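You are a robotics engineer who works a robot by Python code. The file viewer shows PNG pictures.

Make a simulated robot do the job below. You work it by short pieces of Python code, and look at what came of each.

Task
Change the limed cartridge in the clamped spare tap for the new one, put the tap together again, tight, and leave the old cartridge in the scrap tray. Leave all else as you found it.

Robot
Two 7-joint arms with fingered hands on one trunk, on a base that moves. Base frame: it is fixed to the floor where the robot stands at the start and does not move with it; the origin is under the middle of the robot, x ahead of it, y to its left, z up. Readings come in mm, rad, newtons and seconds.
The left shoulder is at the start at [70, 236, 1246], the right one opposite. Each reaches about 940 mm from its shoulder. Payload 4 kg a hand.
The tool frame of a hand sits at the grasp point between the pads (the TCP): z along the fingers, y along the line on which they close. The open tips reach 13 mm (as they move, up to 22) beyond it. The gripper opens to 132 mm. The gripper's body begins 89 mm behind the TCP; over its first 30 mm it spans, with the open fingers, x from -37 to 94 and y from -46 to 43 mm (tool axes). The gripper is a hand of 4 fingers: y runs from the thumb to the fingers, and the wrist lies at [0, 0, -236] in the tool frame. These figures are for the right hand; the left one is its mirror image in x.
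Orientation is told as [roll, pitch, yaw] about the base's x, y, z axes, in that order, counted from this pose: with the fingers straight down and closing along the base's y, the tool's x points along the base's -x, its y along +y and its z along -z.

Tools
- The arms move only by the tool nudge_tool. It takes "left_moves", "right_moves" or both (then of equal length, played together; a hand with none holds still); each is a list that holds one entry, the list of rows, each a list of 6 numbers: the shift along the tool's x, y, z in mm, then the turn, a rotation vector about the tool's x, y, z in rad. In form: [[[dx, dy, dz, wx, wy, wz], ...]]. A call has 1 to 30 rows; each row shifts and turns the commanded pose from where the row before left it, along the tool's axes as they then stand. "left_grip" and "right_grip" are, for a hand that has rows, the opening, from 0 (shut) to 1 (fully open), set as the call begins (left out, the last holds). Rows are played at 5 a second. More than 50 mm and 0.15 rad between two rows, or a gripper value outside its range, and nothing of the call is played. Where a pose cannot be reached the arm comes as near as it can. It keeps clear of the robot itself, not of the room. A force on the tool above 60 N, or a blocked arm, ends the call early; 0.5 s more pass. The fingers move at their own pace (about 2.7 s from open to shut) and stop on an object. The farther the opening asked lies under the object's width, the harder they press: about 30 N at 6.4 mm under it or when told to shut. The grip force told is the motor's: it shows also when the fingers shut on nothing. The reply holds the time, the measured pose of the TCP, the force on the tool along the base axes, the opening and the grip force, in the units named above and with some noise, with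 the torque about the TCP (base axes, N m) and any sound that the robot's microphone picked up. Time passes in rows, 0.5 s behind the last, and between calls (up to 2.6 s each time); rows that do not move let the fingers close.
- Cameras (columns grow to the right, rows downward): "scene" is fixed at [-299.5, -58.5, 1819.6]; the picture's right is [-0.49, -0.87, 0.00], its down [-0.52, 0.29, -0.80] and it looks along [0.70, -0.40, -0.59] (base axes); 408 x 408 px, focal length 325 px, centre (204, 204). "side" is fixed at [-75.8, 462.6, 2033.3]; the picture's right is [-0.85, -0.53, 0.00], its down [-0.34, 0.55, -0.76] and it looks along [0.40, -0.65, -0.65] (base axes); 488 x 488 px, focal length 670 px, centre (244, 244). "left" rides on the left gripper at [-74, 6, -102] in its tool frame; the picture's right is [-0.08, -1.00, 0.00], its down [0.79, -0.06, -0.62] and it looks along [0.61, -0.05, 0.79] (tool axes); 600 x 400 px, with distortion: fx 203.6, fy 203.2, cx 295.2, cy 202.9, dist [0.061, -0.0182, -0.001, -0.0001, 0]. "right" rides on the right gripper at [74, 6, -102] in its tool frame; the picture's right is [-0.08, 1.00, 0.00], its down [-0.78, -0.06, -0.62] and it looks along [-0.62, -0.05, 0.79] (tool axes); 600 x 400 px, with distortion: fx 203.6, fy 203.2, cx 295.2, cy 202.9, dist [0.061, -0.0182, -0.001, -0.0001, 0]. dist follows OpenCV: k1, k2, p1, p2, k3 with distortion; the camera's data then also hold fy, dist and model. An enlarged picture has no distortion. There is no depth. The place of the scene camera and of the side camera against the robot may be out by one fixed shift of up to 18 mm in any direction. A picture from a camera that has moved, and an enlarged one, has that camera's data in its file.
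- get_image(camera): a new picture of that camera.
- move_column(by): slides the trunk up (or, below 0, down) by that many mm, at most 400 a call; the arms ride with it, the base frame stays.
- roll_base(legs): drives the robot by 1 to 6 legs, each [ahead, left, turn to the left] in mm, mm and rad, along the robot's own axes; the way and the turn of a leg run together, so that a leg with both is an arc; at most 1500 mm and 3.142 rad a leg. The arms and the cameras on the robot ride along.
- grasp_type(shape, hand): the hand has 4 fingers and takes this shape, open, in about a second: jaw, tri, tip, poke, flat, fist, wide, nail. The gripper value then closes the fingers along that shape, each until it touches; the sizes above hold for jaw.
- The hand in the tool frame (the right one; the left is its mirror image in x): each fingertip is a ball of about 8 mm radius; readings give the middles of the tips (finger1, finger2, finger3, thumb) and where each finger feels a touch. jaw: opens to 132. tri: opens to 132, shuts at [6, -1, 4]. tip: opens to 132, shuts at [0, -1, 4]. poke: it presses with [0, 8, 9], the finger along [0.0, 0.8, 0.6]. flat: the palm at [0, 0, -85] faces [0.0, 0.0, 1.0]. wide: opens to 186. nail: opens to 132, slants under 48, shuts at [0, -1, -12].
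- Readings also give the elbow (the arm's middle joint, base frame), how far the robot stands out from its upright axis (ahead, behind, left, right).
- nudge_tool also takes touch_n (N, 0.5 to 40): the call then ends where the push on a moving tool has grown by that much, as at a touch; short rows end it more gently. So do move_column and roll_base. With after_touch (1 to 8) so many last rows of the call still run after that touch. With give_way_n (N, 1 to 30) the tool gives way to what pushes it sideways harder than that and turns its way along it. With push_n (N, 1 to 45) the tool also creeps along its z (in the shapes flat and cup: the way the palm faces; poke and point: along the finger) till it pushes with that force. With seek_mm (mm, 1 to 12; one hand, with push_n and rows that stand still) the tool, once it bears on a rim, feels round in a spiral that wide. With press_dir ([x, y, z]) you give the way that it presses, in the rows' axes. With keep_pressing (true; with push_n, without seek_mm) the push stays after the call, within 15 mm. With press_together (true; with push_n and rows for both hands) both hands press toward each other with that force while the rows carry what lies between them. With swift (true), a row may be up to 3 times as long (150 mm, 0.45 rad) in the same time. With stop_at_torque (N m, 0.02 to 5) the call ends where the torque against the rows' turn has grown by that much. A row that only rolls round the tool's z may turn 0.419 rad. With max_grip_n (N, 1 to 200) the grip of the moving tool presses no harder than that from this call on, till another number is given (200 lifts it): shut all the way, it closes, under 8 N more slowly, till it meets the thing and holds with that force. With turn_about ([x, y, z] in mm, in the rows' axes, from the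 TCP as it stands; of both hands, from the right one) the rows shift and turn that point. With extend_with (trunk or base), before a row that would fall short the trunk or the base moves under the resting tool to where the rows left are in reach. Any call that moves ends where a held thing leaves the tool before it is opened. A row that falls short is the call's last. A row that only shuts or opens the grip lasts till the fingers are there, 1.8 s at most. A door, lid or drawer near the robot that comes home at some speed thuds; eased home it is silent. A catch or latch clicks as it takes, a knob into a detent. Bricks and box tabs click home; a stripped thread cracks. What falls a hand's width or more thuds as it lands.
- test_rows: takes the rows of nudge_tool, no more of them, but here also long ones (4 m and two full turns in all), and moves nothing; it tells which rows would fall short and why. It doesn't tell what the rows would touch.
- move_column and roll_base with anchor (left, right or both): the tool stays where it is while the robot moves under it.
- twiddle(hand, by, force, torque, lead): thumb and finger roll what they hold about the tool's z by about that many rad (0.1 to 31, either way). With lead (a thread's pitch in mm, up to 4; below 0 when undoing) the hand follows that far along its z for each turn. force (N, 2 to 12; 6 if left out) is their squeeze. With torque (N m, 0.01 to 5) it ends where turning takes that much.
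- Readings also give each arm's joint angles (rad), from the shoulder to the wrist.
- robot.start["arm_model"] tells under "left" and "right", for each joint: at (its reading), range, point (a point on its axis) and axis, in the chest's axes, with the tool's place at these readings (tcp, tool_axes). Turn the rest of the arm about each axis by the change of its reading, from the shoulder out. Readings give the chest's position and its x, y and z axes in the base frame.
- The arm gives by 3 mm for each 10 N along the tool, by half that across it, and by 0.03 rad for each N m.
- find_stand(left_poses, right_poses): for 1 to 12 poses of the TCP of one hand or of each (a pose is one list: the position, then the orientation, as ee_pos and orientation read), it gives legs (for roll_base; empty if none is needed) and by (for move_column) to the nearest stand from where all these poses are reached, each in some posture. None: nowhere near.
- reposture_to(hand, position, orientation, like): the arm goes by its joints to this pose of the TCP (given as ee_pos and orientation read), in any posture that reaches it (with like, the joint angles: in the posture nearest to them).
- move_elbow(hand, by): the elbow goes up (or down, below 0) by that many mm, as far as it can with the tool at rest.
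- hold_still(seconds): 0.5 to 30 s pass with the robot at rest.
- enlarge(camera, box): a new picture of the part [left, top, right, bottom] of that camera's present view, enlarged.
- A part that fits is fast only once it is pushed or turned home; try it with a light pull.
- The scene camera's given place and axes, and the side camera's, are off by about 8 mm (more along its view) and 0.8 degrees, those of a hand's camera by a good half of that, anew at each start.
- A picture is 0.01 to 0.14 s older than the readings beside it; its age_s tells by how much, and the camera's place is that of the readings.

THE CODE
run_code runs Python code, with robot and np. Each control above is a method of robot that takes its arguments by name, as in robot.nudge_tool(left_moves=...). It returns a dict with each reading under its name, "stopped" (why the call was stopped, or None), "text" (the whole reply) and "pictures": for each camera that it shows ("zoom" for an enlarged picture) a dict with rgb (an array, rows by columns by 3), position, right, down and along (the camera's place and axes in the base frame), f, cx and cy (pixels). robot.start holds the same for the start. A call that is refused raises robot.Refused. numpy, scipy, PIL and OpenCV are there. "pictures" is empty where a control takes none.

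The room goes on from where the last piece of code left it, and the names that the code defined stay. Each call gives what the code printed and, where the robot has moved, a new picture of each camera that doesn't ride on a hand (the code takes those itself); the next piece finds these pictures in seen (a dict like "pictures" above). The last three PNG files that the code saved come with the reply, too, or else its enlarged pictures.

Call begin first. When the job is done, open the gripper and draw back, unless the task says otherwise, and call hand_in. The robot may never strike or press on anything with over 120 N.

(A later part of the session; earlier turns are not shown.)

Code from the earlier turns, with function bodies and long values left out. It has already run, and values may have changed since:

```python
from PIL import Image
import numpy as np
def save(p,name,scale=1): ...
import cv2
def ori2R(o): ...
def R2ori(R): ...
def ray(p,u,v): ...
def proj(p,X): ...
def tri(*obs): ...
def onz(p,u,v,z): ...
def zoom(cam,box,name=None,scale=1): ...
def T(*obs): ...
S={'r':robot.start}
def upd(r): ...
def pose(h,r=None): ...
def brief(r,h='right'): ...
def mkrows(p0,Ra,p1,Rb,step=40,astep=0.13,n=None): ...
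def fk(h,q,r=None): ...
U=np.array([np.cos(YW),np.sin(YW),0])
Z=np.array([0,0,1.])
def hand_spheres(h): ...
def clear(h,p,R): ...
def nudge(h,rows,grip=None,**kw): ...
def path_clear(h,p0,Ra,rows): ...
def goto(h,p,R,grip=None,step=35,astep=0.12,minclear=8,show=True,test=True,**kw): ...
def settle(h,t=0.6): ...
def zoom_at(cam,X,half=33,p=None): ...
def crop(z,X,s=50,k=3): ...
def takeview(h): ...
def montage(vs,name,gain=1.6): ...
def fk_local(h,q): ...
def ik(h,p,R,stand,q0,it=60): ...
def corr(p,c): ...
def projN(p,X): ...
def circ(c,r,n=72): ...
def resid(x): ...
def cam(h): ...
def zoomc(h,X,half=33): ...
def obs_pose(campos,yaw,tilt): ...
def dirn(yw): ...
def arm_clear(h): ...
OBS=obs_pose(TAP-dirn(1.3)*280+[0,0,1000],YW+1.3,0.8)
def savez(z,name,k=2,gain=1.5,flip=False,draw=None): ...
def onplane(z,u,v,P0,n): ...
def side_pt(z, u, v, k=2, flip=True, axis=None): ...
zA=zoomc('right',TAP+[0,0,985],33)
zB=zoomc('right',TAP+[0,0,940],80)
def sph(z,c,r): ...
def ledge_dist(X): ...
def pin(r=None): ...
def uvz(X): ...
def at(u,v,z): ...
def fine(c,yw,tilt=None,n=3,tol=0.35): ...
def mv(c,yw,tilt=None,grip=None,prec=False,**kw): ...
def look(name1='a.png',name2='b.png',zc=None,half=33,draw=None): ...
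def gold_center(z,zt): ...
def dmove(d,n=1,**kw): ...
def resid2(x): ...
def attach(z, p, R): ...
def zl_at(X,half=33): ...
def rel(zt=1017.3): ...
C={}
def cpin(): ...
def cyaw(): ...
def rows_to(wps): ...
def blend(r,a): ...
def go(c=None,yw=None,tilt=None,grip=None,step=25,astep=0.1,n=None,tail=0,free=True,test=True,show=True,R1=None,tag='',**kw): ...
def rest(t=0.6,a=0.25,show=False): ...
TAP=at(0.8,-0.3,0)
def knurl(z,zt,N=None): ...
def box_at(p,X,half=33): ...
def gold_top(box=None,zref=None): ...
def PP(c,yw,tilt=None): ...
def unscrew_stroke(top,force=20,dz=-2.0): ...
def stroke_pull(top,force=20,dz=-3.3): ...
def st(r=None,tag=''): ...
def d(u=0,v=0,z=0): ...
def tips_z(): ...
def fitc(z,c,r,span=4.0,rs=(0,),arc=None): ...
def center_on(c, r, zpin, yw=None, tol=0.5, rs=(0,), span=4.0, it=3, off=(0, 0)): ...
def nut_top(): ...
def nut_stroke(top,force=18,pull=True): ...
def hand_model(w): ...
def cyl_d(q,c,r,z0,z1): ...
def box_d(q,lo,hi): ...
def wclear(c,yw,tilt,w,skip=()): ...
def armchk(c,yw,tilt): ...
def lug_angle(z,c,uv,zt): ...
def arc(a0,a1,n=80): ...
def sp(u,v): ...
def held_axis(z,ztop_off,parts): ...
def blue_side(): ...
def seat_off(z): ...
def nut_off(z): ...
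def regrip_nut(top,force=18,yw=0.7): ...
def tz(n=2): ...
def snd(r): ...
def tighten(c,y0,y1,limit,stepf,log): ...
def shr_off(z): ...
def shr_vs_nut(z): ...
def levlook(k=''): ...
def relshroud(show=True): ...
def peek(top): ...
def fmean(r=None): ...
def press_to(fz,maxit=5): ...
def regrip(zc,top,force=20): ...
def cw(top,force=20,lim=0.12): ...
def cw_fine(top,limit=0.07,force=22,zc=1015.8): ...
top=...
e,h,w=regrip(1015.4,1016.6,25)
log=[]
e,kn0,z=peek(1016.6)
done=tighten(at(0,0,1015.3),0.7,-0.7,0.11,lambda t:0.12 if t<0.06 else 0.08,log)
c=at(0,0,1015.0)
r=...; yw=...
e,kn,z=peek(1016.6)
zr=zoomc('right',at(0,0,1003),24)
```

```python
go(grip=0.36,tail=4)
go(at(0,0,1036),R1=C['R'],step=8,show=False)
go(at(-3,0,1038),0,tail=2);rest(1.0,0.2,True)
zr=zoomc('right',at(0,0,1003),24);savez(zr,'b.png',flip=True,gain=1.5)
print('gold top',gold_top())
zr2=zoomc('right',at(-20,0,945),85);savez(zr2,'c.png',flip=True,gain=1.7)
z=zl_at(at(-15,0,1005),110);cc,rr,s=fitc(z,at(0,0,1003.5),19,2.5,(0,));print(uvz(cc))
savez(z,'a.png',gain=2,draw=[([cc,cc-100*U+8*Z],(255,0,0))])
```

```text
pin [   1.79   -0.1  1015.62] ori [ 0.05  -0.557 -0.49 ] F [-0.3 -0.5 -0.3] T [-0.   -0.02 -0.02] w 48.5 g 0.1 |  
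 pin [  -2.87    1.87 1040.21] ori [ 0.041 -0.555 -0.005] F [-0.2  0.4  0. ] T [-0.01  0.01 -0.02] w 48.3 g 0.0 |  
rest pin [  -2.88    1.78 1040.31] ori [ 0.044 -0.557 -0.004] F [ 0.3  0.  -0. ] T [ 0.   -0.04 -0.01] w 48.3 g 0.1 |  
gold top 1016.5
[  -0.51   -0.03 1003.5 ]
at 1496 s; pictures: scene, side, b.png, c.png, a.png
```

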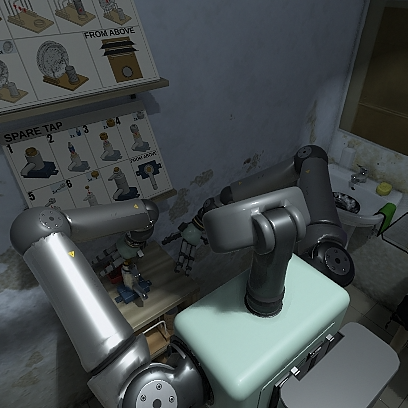

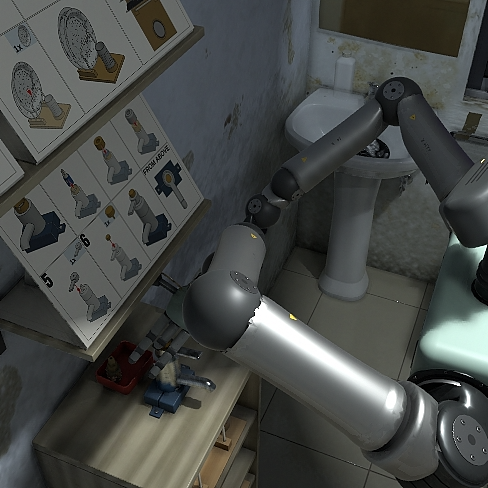

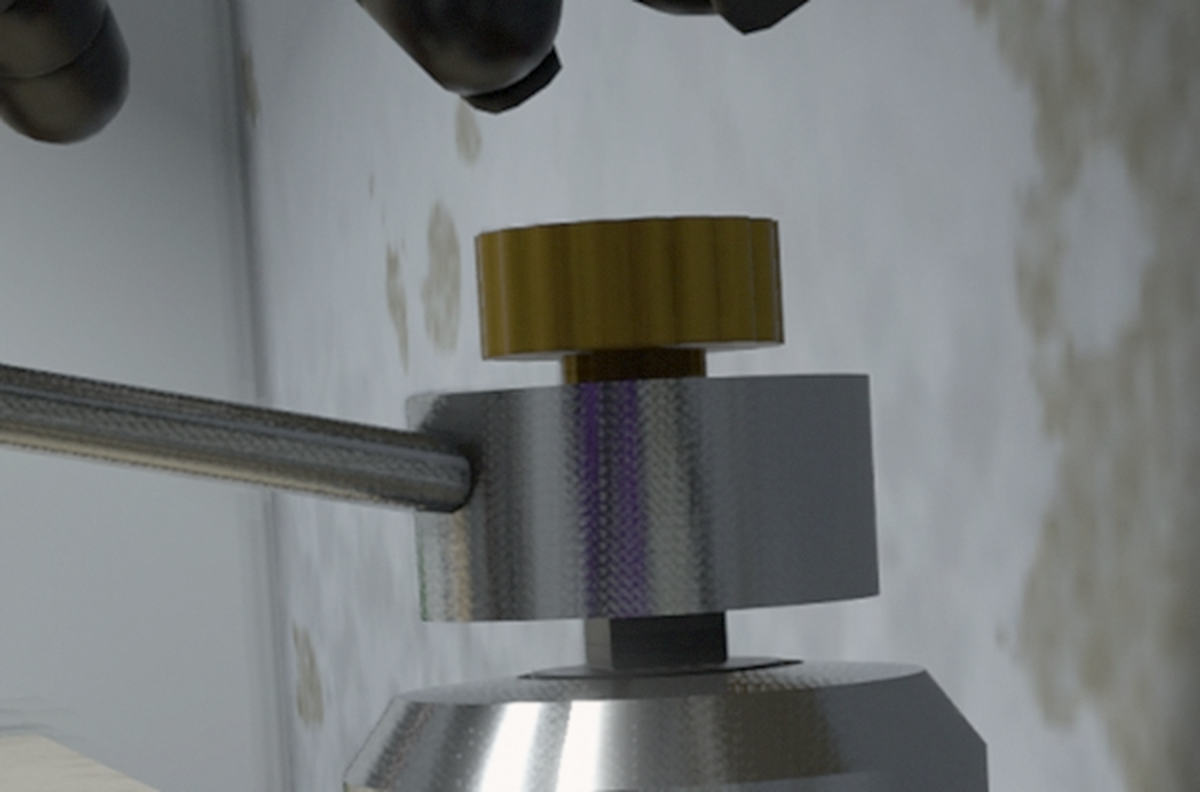

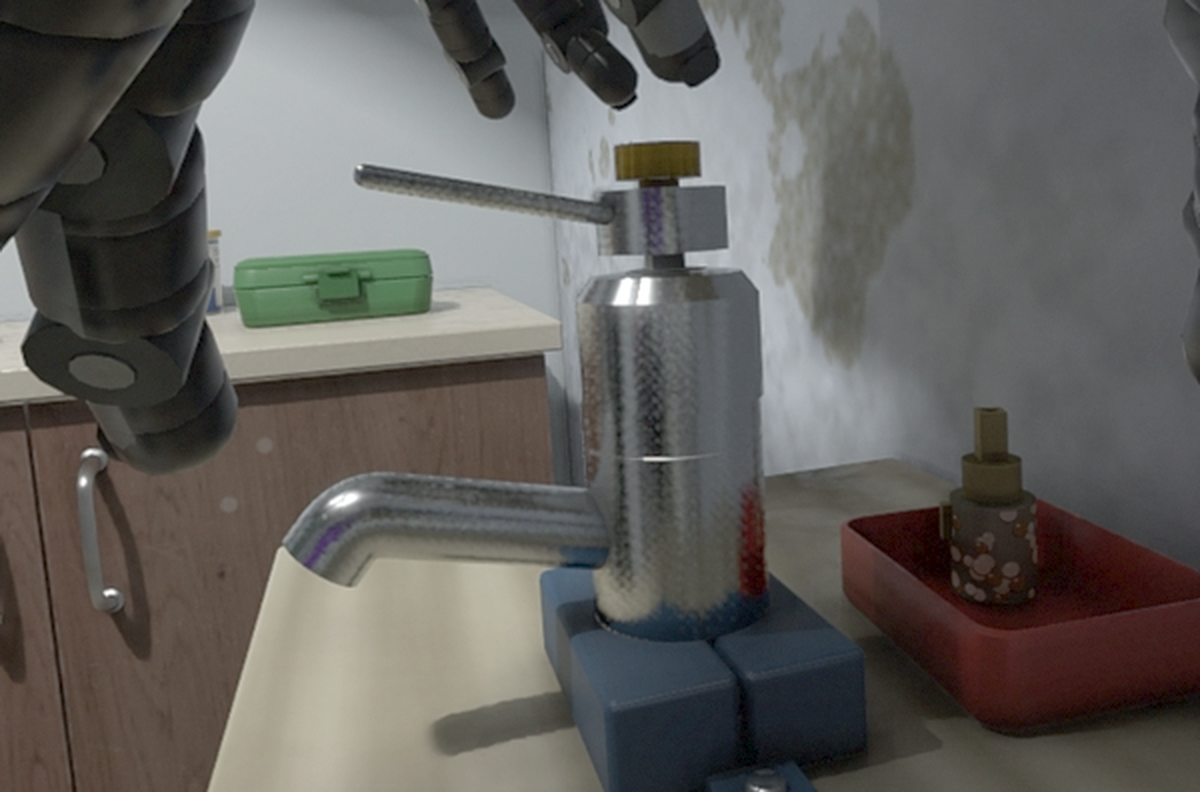

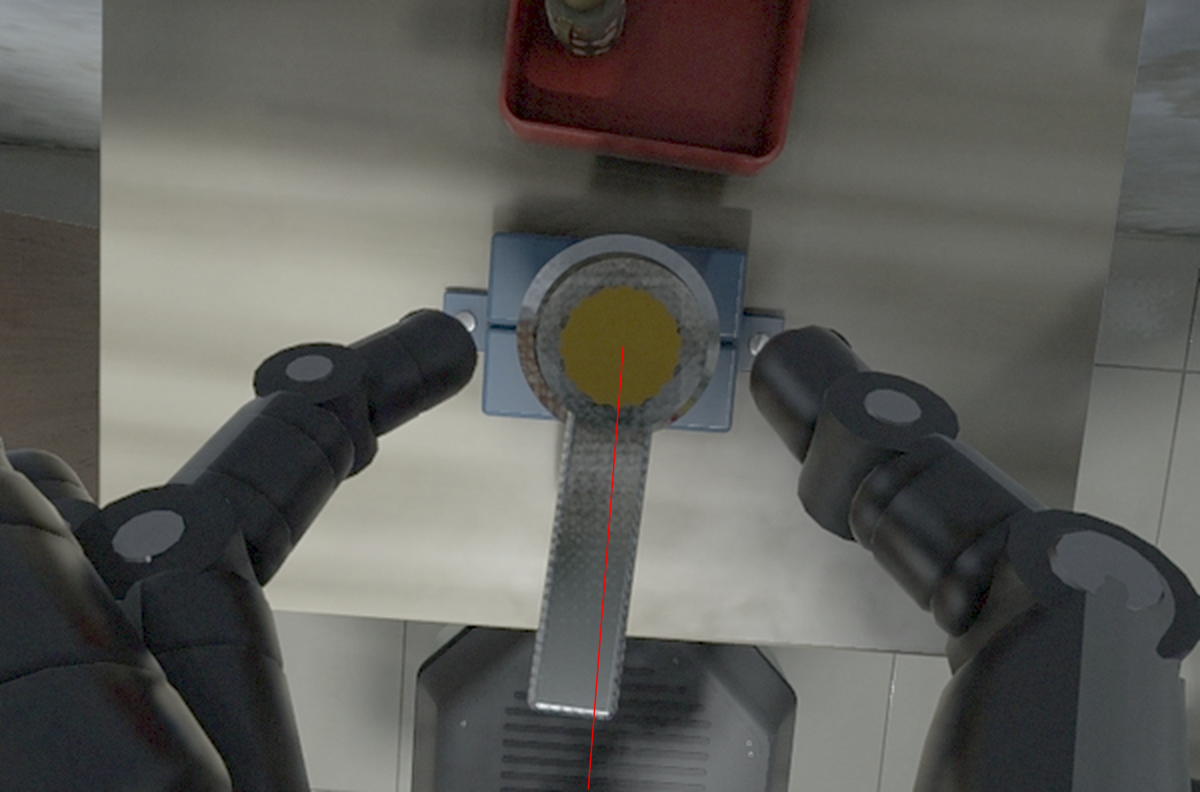

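```python
def ispic(v): return isinstance(v,dict) and 'rgb' in v and 'position' in v
L=[]
for k,v in list(globals().items()):
    if ispic(v): L.append((k,v))
    elif isinstance(v,dict):
        for k2,v2 in v.items():
            if ispic(v2): L.append((f'{k}[{k2}]',v2))
    elif isinstance(v,(list,tuple)) and len(v)<50:
        for i,v2 in enumerate(v):
            if ispic(v2): L.append((f'{k}[{i}]',v2))
print(len(L))
for i,(k,v) in enumerate(L): print(i,k,uvz(np.array(v['position'],float)),round(v['f']),v['rgb'].shape)
n=len(L);cols=8;rows=(n+cols-1)//cols
M=np.zeros((rows*130,cols*195,3),np.uint8)
for i,(k,v) in enumerate(L):
    im=cv2.resize((255*(v['rgb']/255)**0.6).astype(np.uint8),(195,130));cv2.putText(im,str(i),(3,15),0,0.55,(255,255,0),2)
    M[i//cols*130:i//cols*130+130,i%cols*195:i%cols*195+195]=im
Image.fromarray(M).save('a.png')
```

```text
34
0 seen[scene] [-786.38  269.59 1819.6 ] 325 (408, 408, 3)
1 seen[side] [-488.28  752.   2033.3 ] 670 (488, 488, 3)
2 zs [-488.28  752.   2033.3 ] 2516 (488, 488, 3)
3 zr [ -81.59 -270.99  994.34] 1682 (396, 600, 3)
4 z [   5.52    3.19 1168.8 ] 371 (396, 600, 3)
5 z1 [-488.28  752.   2033.3 ] 2726 (488, 488, 3)
6 z2 [-145.42 -170.85 1274.  ] 558 (396, 600, 3)
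7 z3 [-786.38  269.59 1819.6 ] 1327 (408, 408, 3)
8 zl [   3.02  258.56 1283.  ] 408 (396, 600, 3)
9 z4 [-488.28  752.   2033.3 ] 2045 (488, 488, 3)
10 z5 [-786.38  269.59 1819.6 ] 1106 (408, 408, 3)
11 pl [   6.61   -2.22 1165.6 ] 204 (400, 600, 3)
12 zA [ -78.62 -270.43 1002.68] 1221 (396, 600, 3)
13 zB [ -78.62 -270.43 1002.68] 509 (396, 600, 3)
14 pf [ -76.17 -269.94  994.6 ] 204 (400, 600, 3)
15 zC [ -78.62 -270.43 1002.68] 1228 (396, 600, 3)
16 zl_ [  11.51    0.56 1132.74] 1222 (396, 600, 3)
17 zr_ [ -81.57 -270.19  984.34] 1221 (396, 600, 3)
18 zraw [   7.89    4.36 1142.8 ] 1222 (396, 600, 3)
19 ZS [ -81.69 -270.98  994.34] 1225 (396, 600, 3)
20 zstem [   7.19    2.19 1150.17] 1227 (396, 600, 3)
21 zN [ -79.52 -269.28 1001.14] 896 (396, 600, 3)
22 ZN [ -81.57 -270.19  984.34] 1221 (396, 600, 3)
23 NUT0 [ -76.06 -269.15  984.6 ] 1221 (396, 600, 3)
24 zO [ -81.69 -270.98  994.34] 1008 (396, 600, 3)
25 zold [  -2.46   -1.46 1148.81] 1227 (396, 600, 3)
26 pfull [  -2.46   -1.46 1148.81] 204 (400, 600, 3)
27 zseat [  -2.1     1.73 1133.62] 1225 (396, 600, 3)
28 znew [  25.32  141.7  1070.8 ] 1227 (396, 600, 3)
29 zb [  37.93  144.45 1022.97] 1222 (396, 600, 3)
30 zh [  10.22    4.76 1151.39] 1009 (396, 600, 3)
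31 zst [  -0.79    2.52 1150.78] 1225 (396, 600, 3)
32 ps [-488.28  752.   2033.3 ] 670 (488, 488, 3)
33 zr2 [ -81.59 -270.99  994.34] 479 (396, 600, 3)
at 1496 s; pictures: a.png
```

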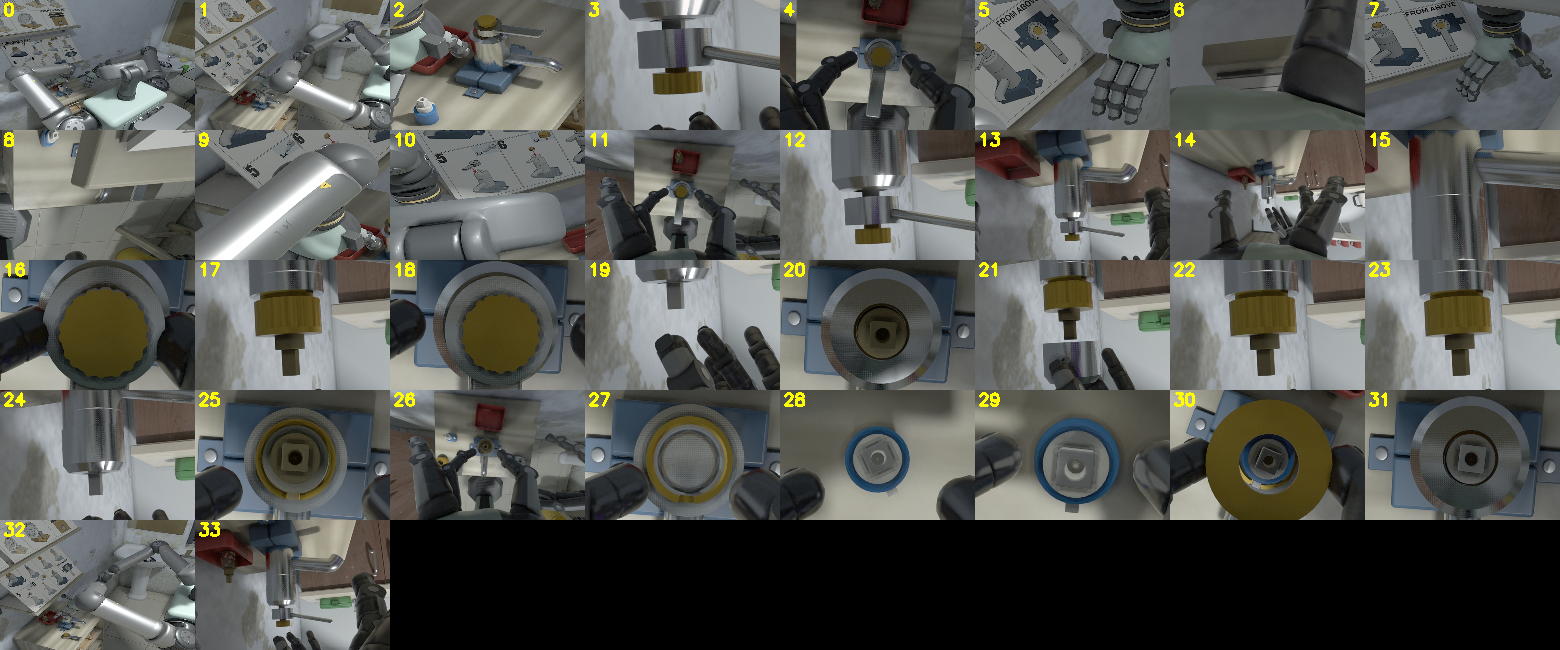

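```python
def rect(z,k=8):
    n=TAP-z['position'];n[2]=0;n/=np.linalg.norm(n);e=np.array([n[1],-n[0],0])
    xs=np.arange(-45,35,1/k);zs=np.arange(1025,915,-1/k);X,Zz=np.meshgrid(xs,zs)
    P=TAP[None,:]+X.reshape(-1,1)*e+Zz.reshape(-1,1)*Z
    q=(projN(z,P)-0.5).astype(np.float32).reshape(*X.shape,2)
    return cv2.remap((255*(z['rgb']/255)**0.6).astype(np.uint8),q[...,0].copy(),q[...,1].copy(),cv2.INTER_CUBIC)
znow=zoomc('right',at(0,0,992),33)
A=np.hstack([rect(zA),rect(znow)])
for zz in (1017.5,1004,985.5,978,971.3):
    y=int((1025-zz)*8);A[y,::6]=(255,0,0)
Image.fromarray(A).save('a.png')
znow2=zoomc('right',at(0,0,955),70)
Image.fromarray(np.hstack([rect(zB),rect(znow2)])).save('b.png')
```

```text
at 1496 s; pictures: a.png, b.png
```

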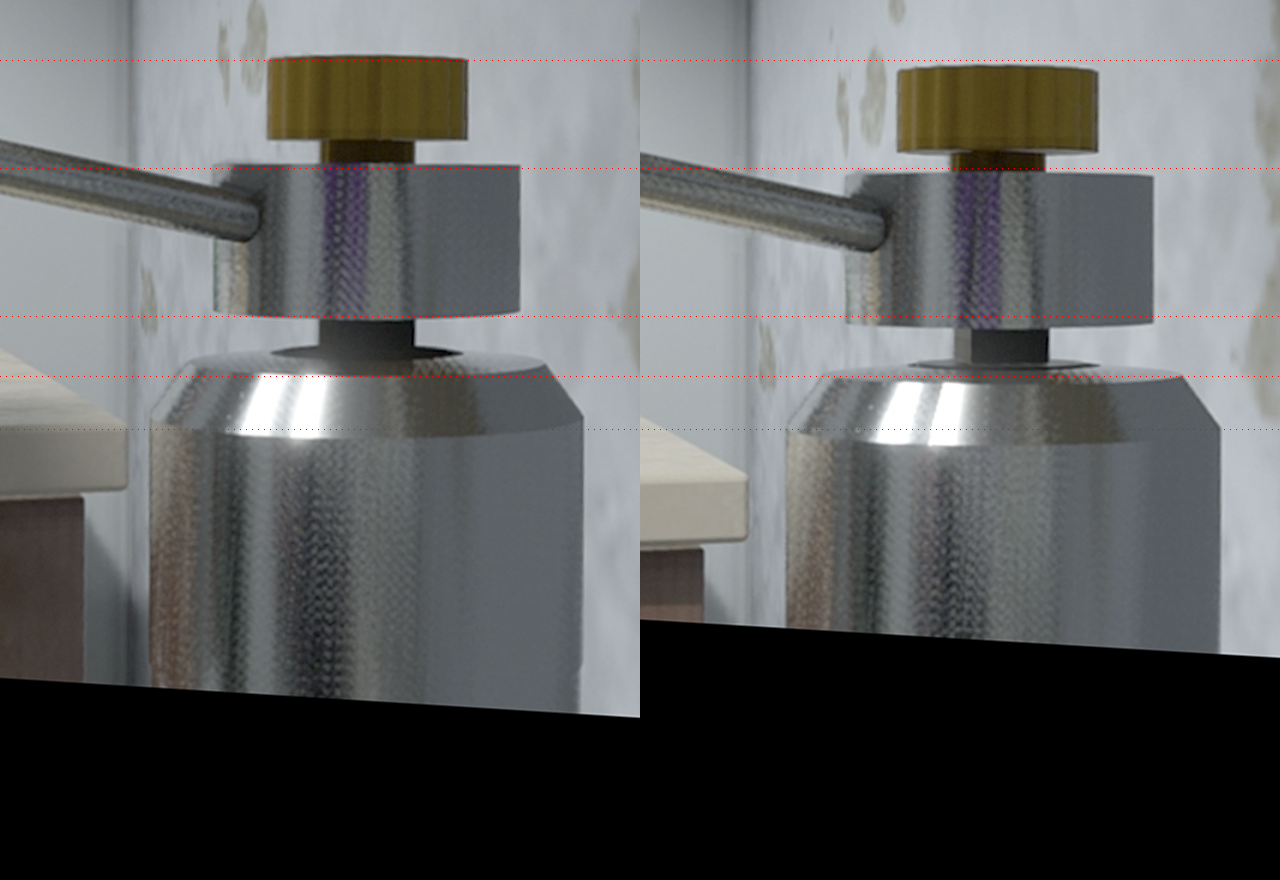

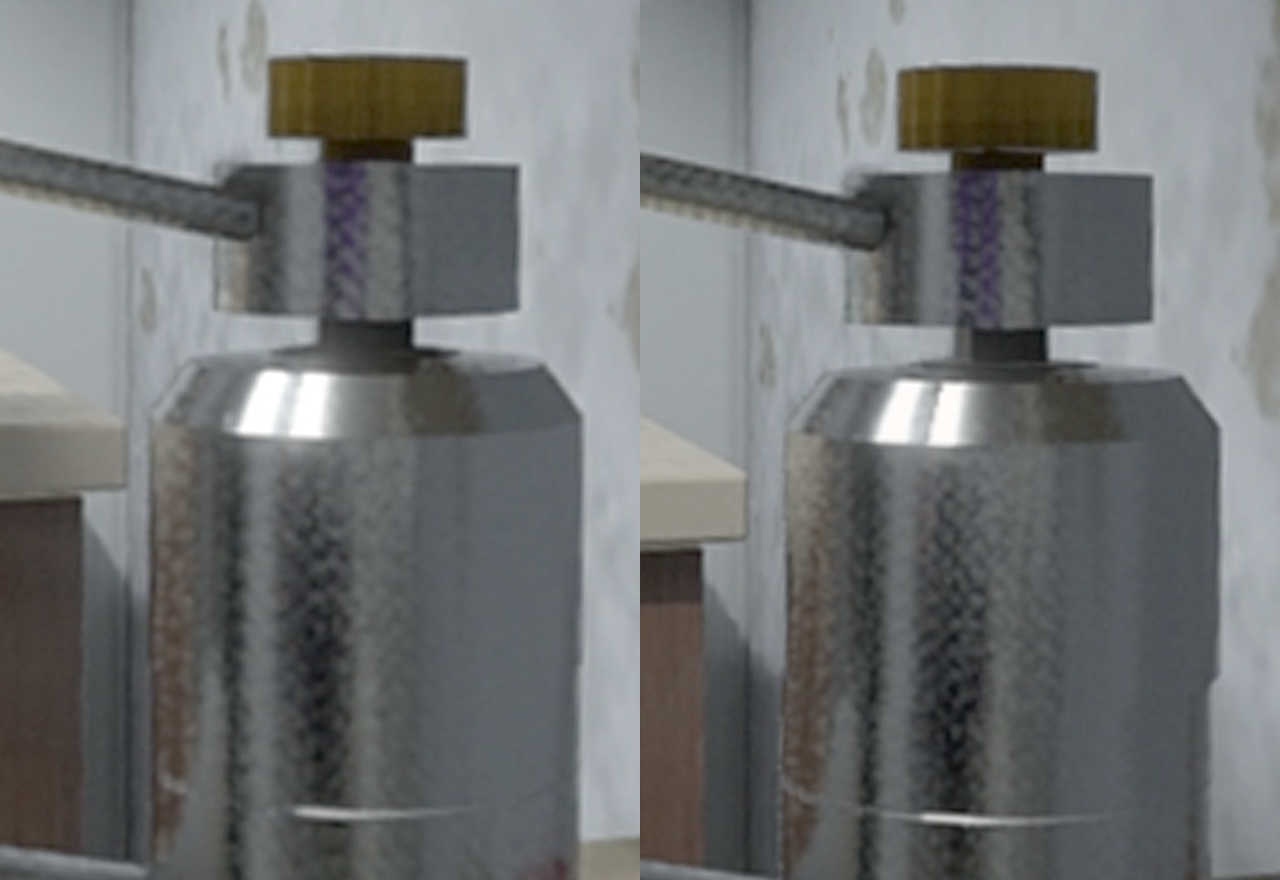

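```python
go(at(-50,0,1068),step=12,touch_n=8)
go(at(-170,60,1110),step=20,grip=0.8,tail=2,touch_n=8)
r=goto('right',OBS[0]-dirn(1.3)*110+np.array([0,0,10]),OBS[1])
r=robot.hold_still(seconds=3);print(r['text'][:1500])
savez(zoom_at('side',at(20,0,920),150),'a.png')
savez(zoomc('right',at(10,0,930),130),'b.png',flip=True,gain=1.7)
savez(robot.get_image(camera='left')['pictures']['left'],'c.png',gain=2)
```

```text
Traceback (most recent call last):
  File "code115", line 1, in <module>
    go(at(-50,0,1068),step=12,touch_n=8)
    ~~^^^^^^^^^^^^^^^^^^^^^^^^^^^^^^^^^^
  File "code29", line 25, in go
    if m<5: raise Exception(f'ledge clearance {m:.0f}')
            ^^^^^^^^^^^^^^^^^^^^^^^^^^^^^^^^^^^^^^^^^^^
Exception: ledge clearance -3
at 1496 s; pictures: none, as the robot has not moved
```

```python
go(at(-75,0,1042),step=12,touch_n=8)
go(at(-170,60,1100),step=20,grip=0.8,tail=2,touch_n=8)
r=goto('right',OBS[0]-dirn(1.3)*110+np.array([0,0,10]),OBS[1])
r=robot.hold_still(seconds=3);print(r['text'][:1500])
savez(zoom_at('side',at(20,0,920),150),'a.png')
savez(zoomc('right',at(10,0,930),130),'b.png',flip=True,gain=1.7)
savez(robot.get_image(camera='left')['pictures']['left'],'c.png',gain=2)
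```

```text
pin [ -76.59    2.35 1042.92] ori [ 0.042 -0.559 -0.006] F [ 0.2 -0.1  0.6] T [-0.01 -0.01 -0.03] w 48.3 g 0.0 |  
 pin [-170.61   63.48 1099.61] ori [ 0.042 -0.557 -0.004] F [-0.   0.2 -0. ] T [-0.02 -0.01  0.02] w 102.6 g 0.0 |  
t: 1505.8 | ee_pos: [488.8, -473.6, 993.6] | orientation: [-0.001, -0.802, 1.449] | force: [0.3, -0.8, 1.3] | ft_torque: [-0.01, 0.03, 0.03] | width: 131.7 | grasp_force: 0.0 | stopped: None
    right joints allow a turn about the tool's z of : [3.316, -2.967]
t: 1508.8
left_ee_pos: [339.1, -174.3, 1104.1]
left_orientation: [0.043, -0.555, 0.142]
left_force: [0.1, -0.7, 0.5]
left_mean force: [-0.15, -0.16, -0.03]
left_ft_torque: [-0.02, 0.01, -0.02]
left_width: 102.6
left_grasp_force: 0.1
left_shape: tip
left_fingertips: [[-23.5, 101.9, -11.4], [-0.5, 60.0, 5.4], [23.1, 100.5, -9.9], [0.0, -61.9, 3.7]]
left_joint angles: [2.456, 0.384, -1.902, 2.478, -1.244, 0.045, -1.096]
left_elbow: [154.7, 40.1, 1499.1]
right_ee_pos: [491.3, -473.1, 991.9]
right_orientation: [0.001, -0.801, 1.448]
right_force: [0.8, 0.0, 0.3]
right_mean force: [0.12, 0.04, 0.01]
right_ft_torque: [-0.02, -0.03, -0.02]
right_width: 131.7
right_grasp_force: 0.0
right_shape: tip
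right_fingertips: [[22.4, 103.2, -11.9], [0.2, 73.8, 5.2], [-22.1, 103.9, -11.9], [-0.1, -76.7, 3.9]]
right_joint angles: [-0.841, 2.122, 0.433, 1.909, -0.223, 0.531, -0.279]
right_elbow: [228.3, -823.0, 1360.6]
trunk travel left (down, up): [-727.0, 213.0]
robot x, y, heading: [-79.0, -337.5, 0.147]
stands out: [632.0, 288.0, 416.0, 610.0]
chest position: [-76.0, -337.3, 1248.4]
chest axes: [[0.9892, 0.1468, -0.0029], [-0.1468, 0.9892, 0.0011], [0.0031, -0.0006, 1.0]]
at 1509 s; pictures: scene, side, a.png, b.png, c.png
```

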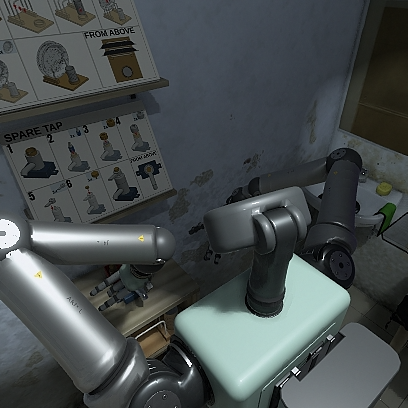

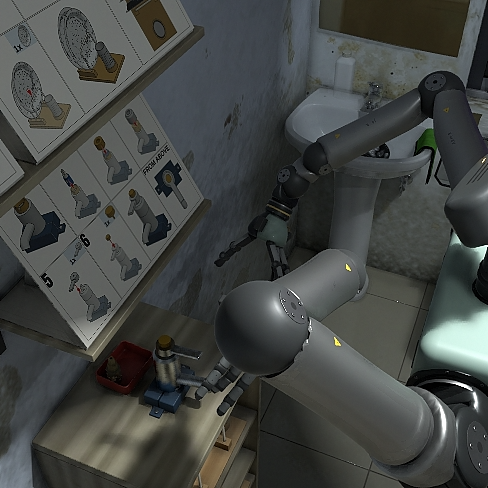

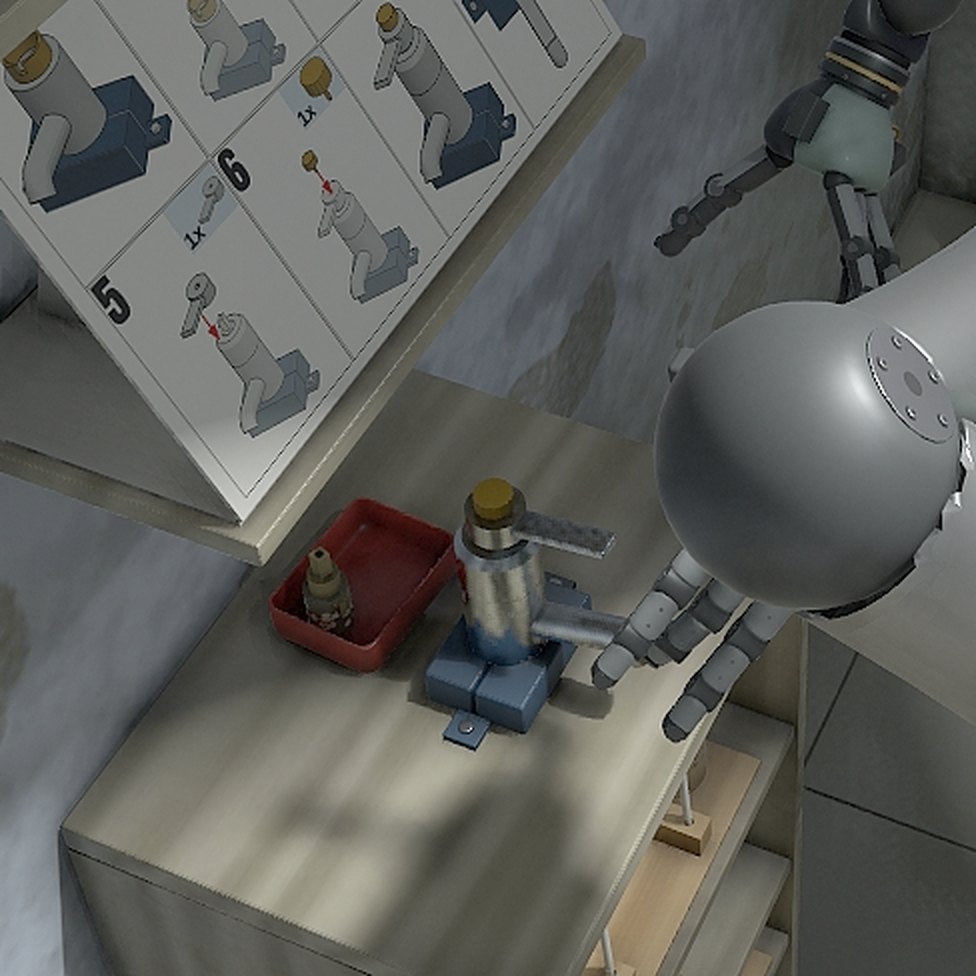

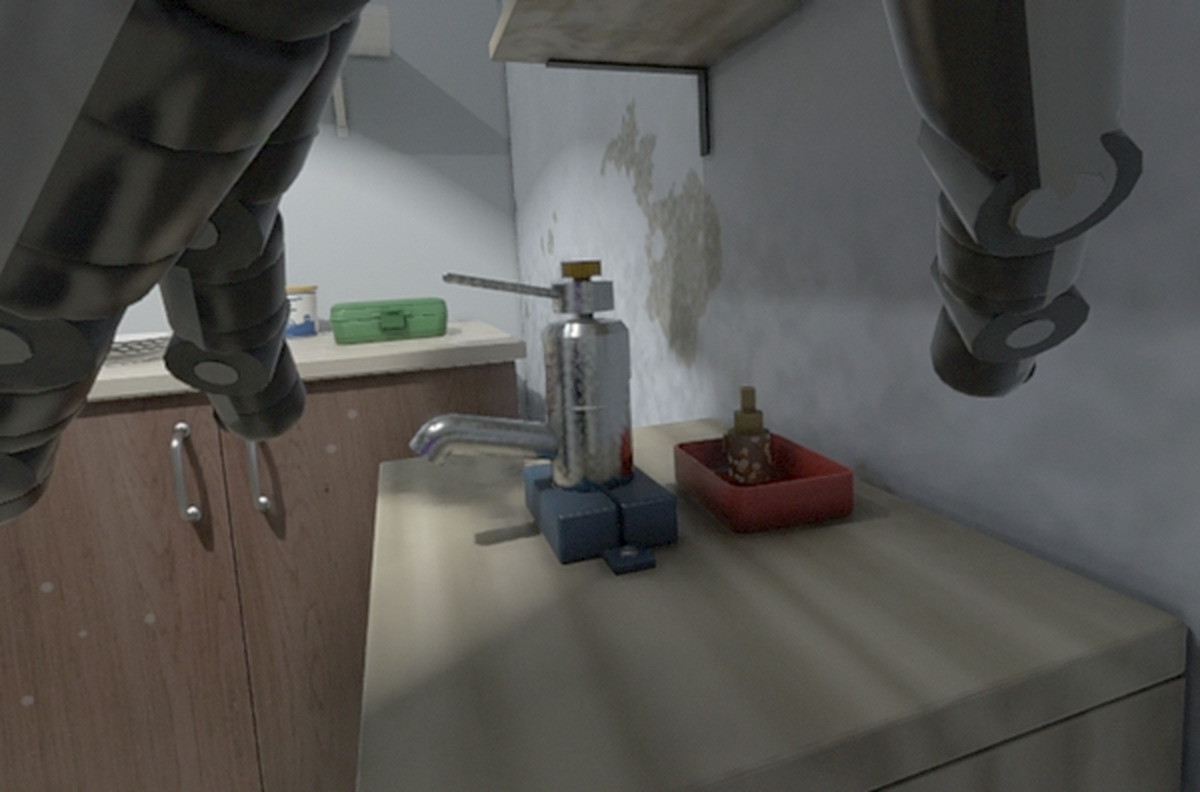

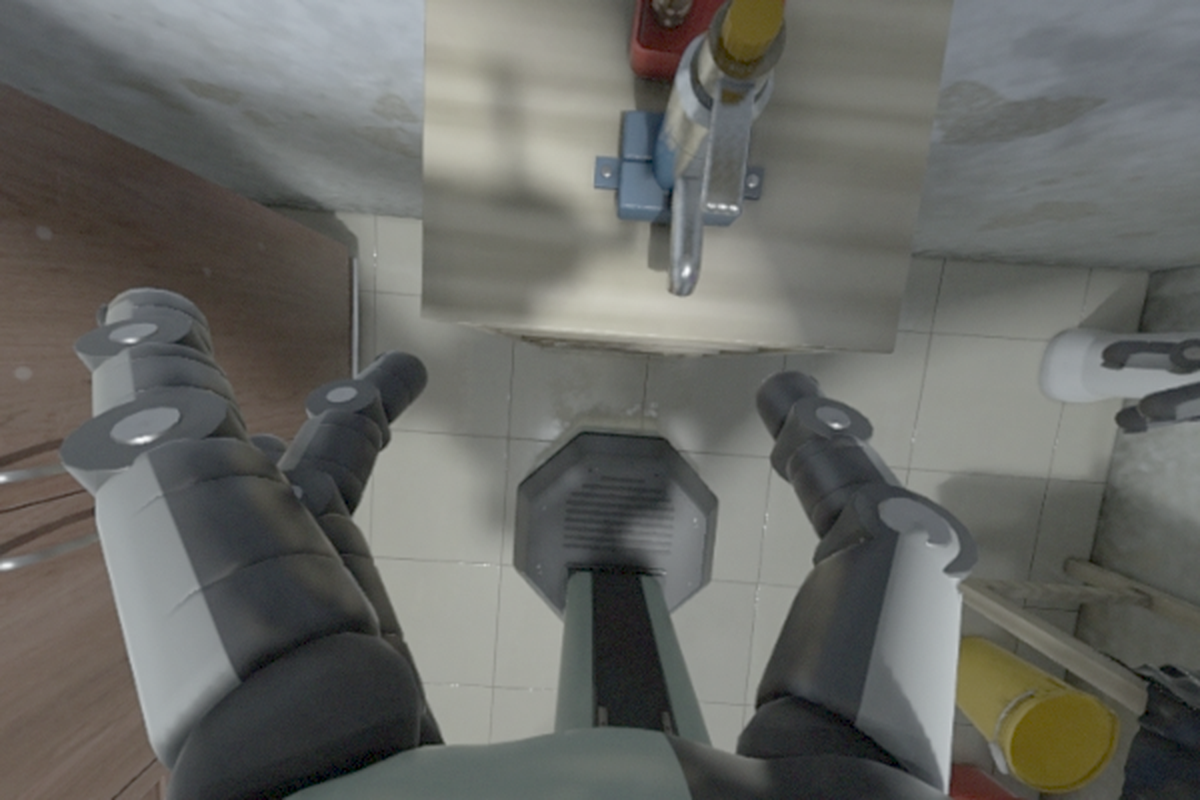

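```python
try:
    go(at(-205,90,1135),step=20,grip=1.0,tail=3,touch_n=8)
except Exception as ex:
    print(ex);go(grip=1.0,tail=4)
r=robot.hold_still(seconds=2);print(snd(r),r['left_width'],r['right_width'])
savez(zoomc('right',at(10,0,930),130),'b.png',flip=True,gain=1.7)
```

```text
left hand would fall short: row 2, 3 (row 2: joint 4, 5 at its end (1 is at the shoulder); short by 16.0 mm and 0.0 rad; the last pose is in reach with the trunk moved by -50.0 mm; with extend_with the robot looks for a place from which the rows are in reach)
left fingertips at the last pose, as now bent (base frame): [[295.0, -48.0, 1164.0], [292.0, -90.0, 1136.0], [258.0, -54.0, 1138.0], [312.0, -210.0, 1132.0]]
 pin [-169.36   61.07 1100.11] ori [ 0.043 -0.555 -0.006] F [-0.   0.  -0.1] T [-0.   -0.01 -0.03] w 131.8 g 0.1 |  
[] 131.8 131.7
at 1513 s; pictures: scene, side, b.png
```

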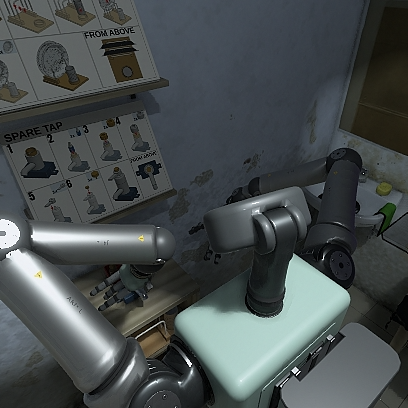

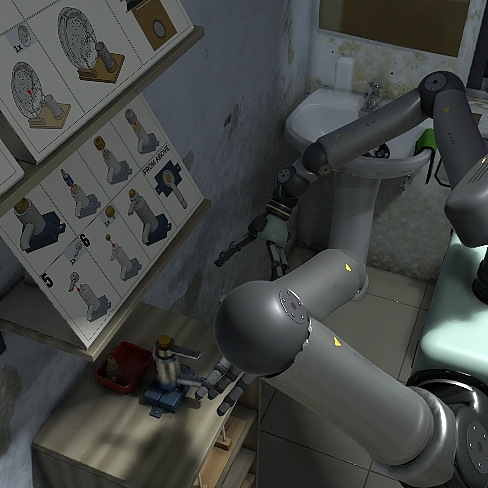

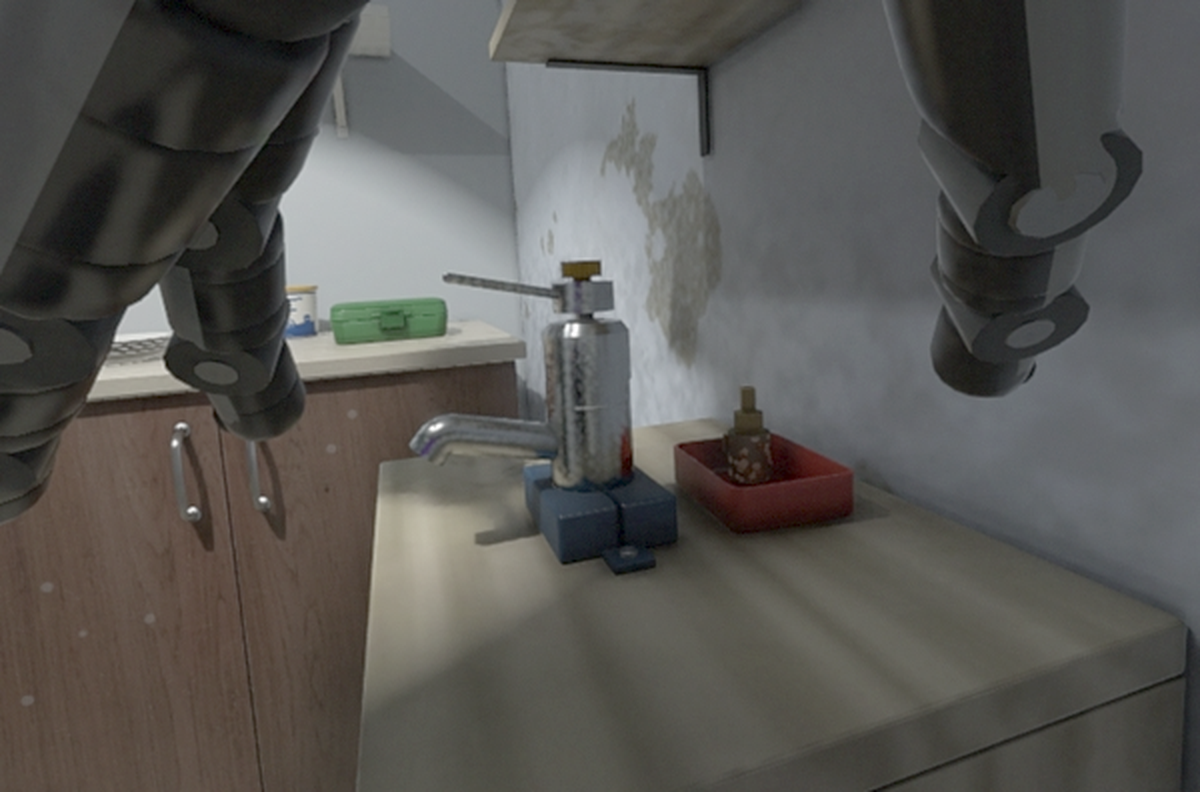

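Request:
hand_in()

```text
Handed in.
```

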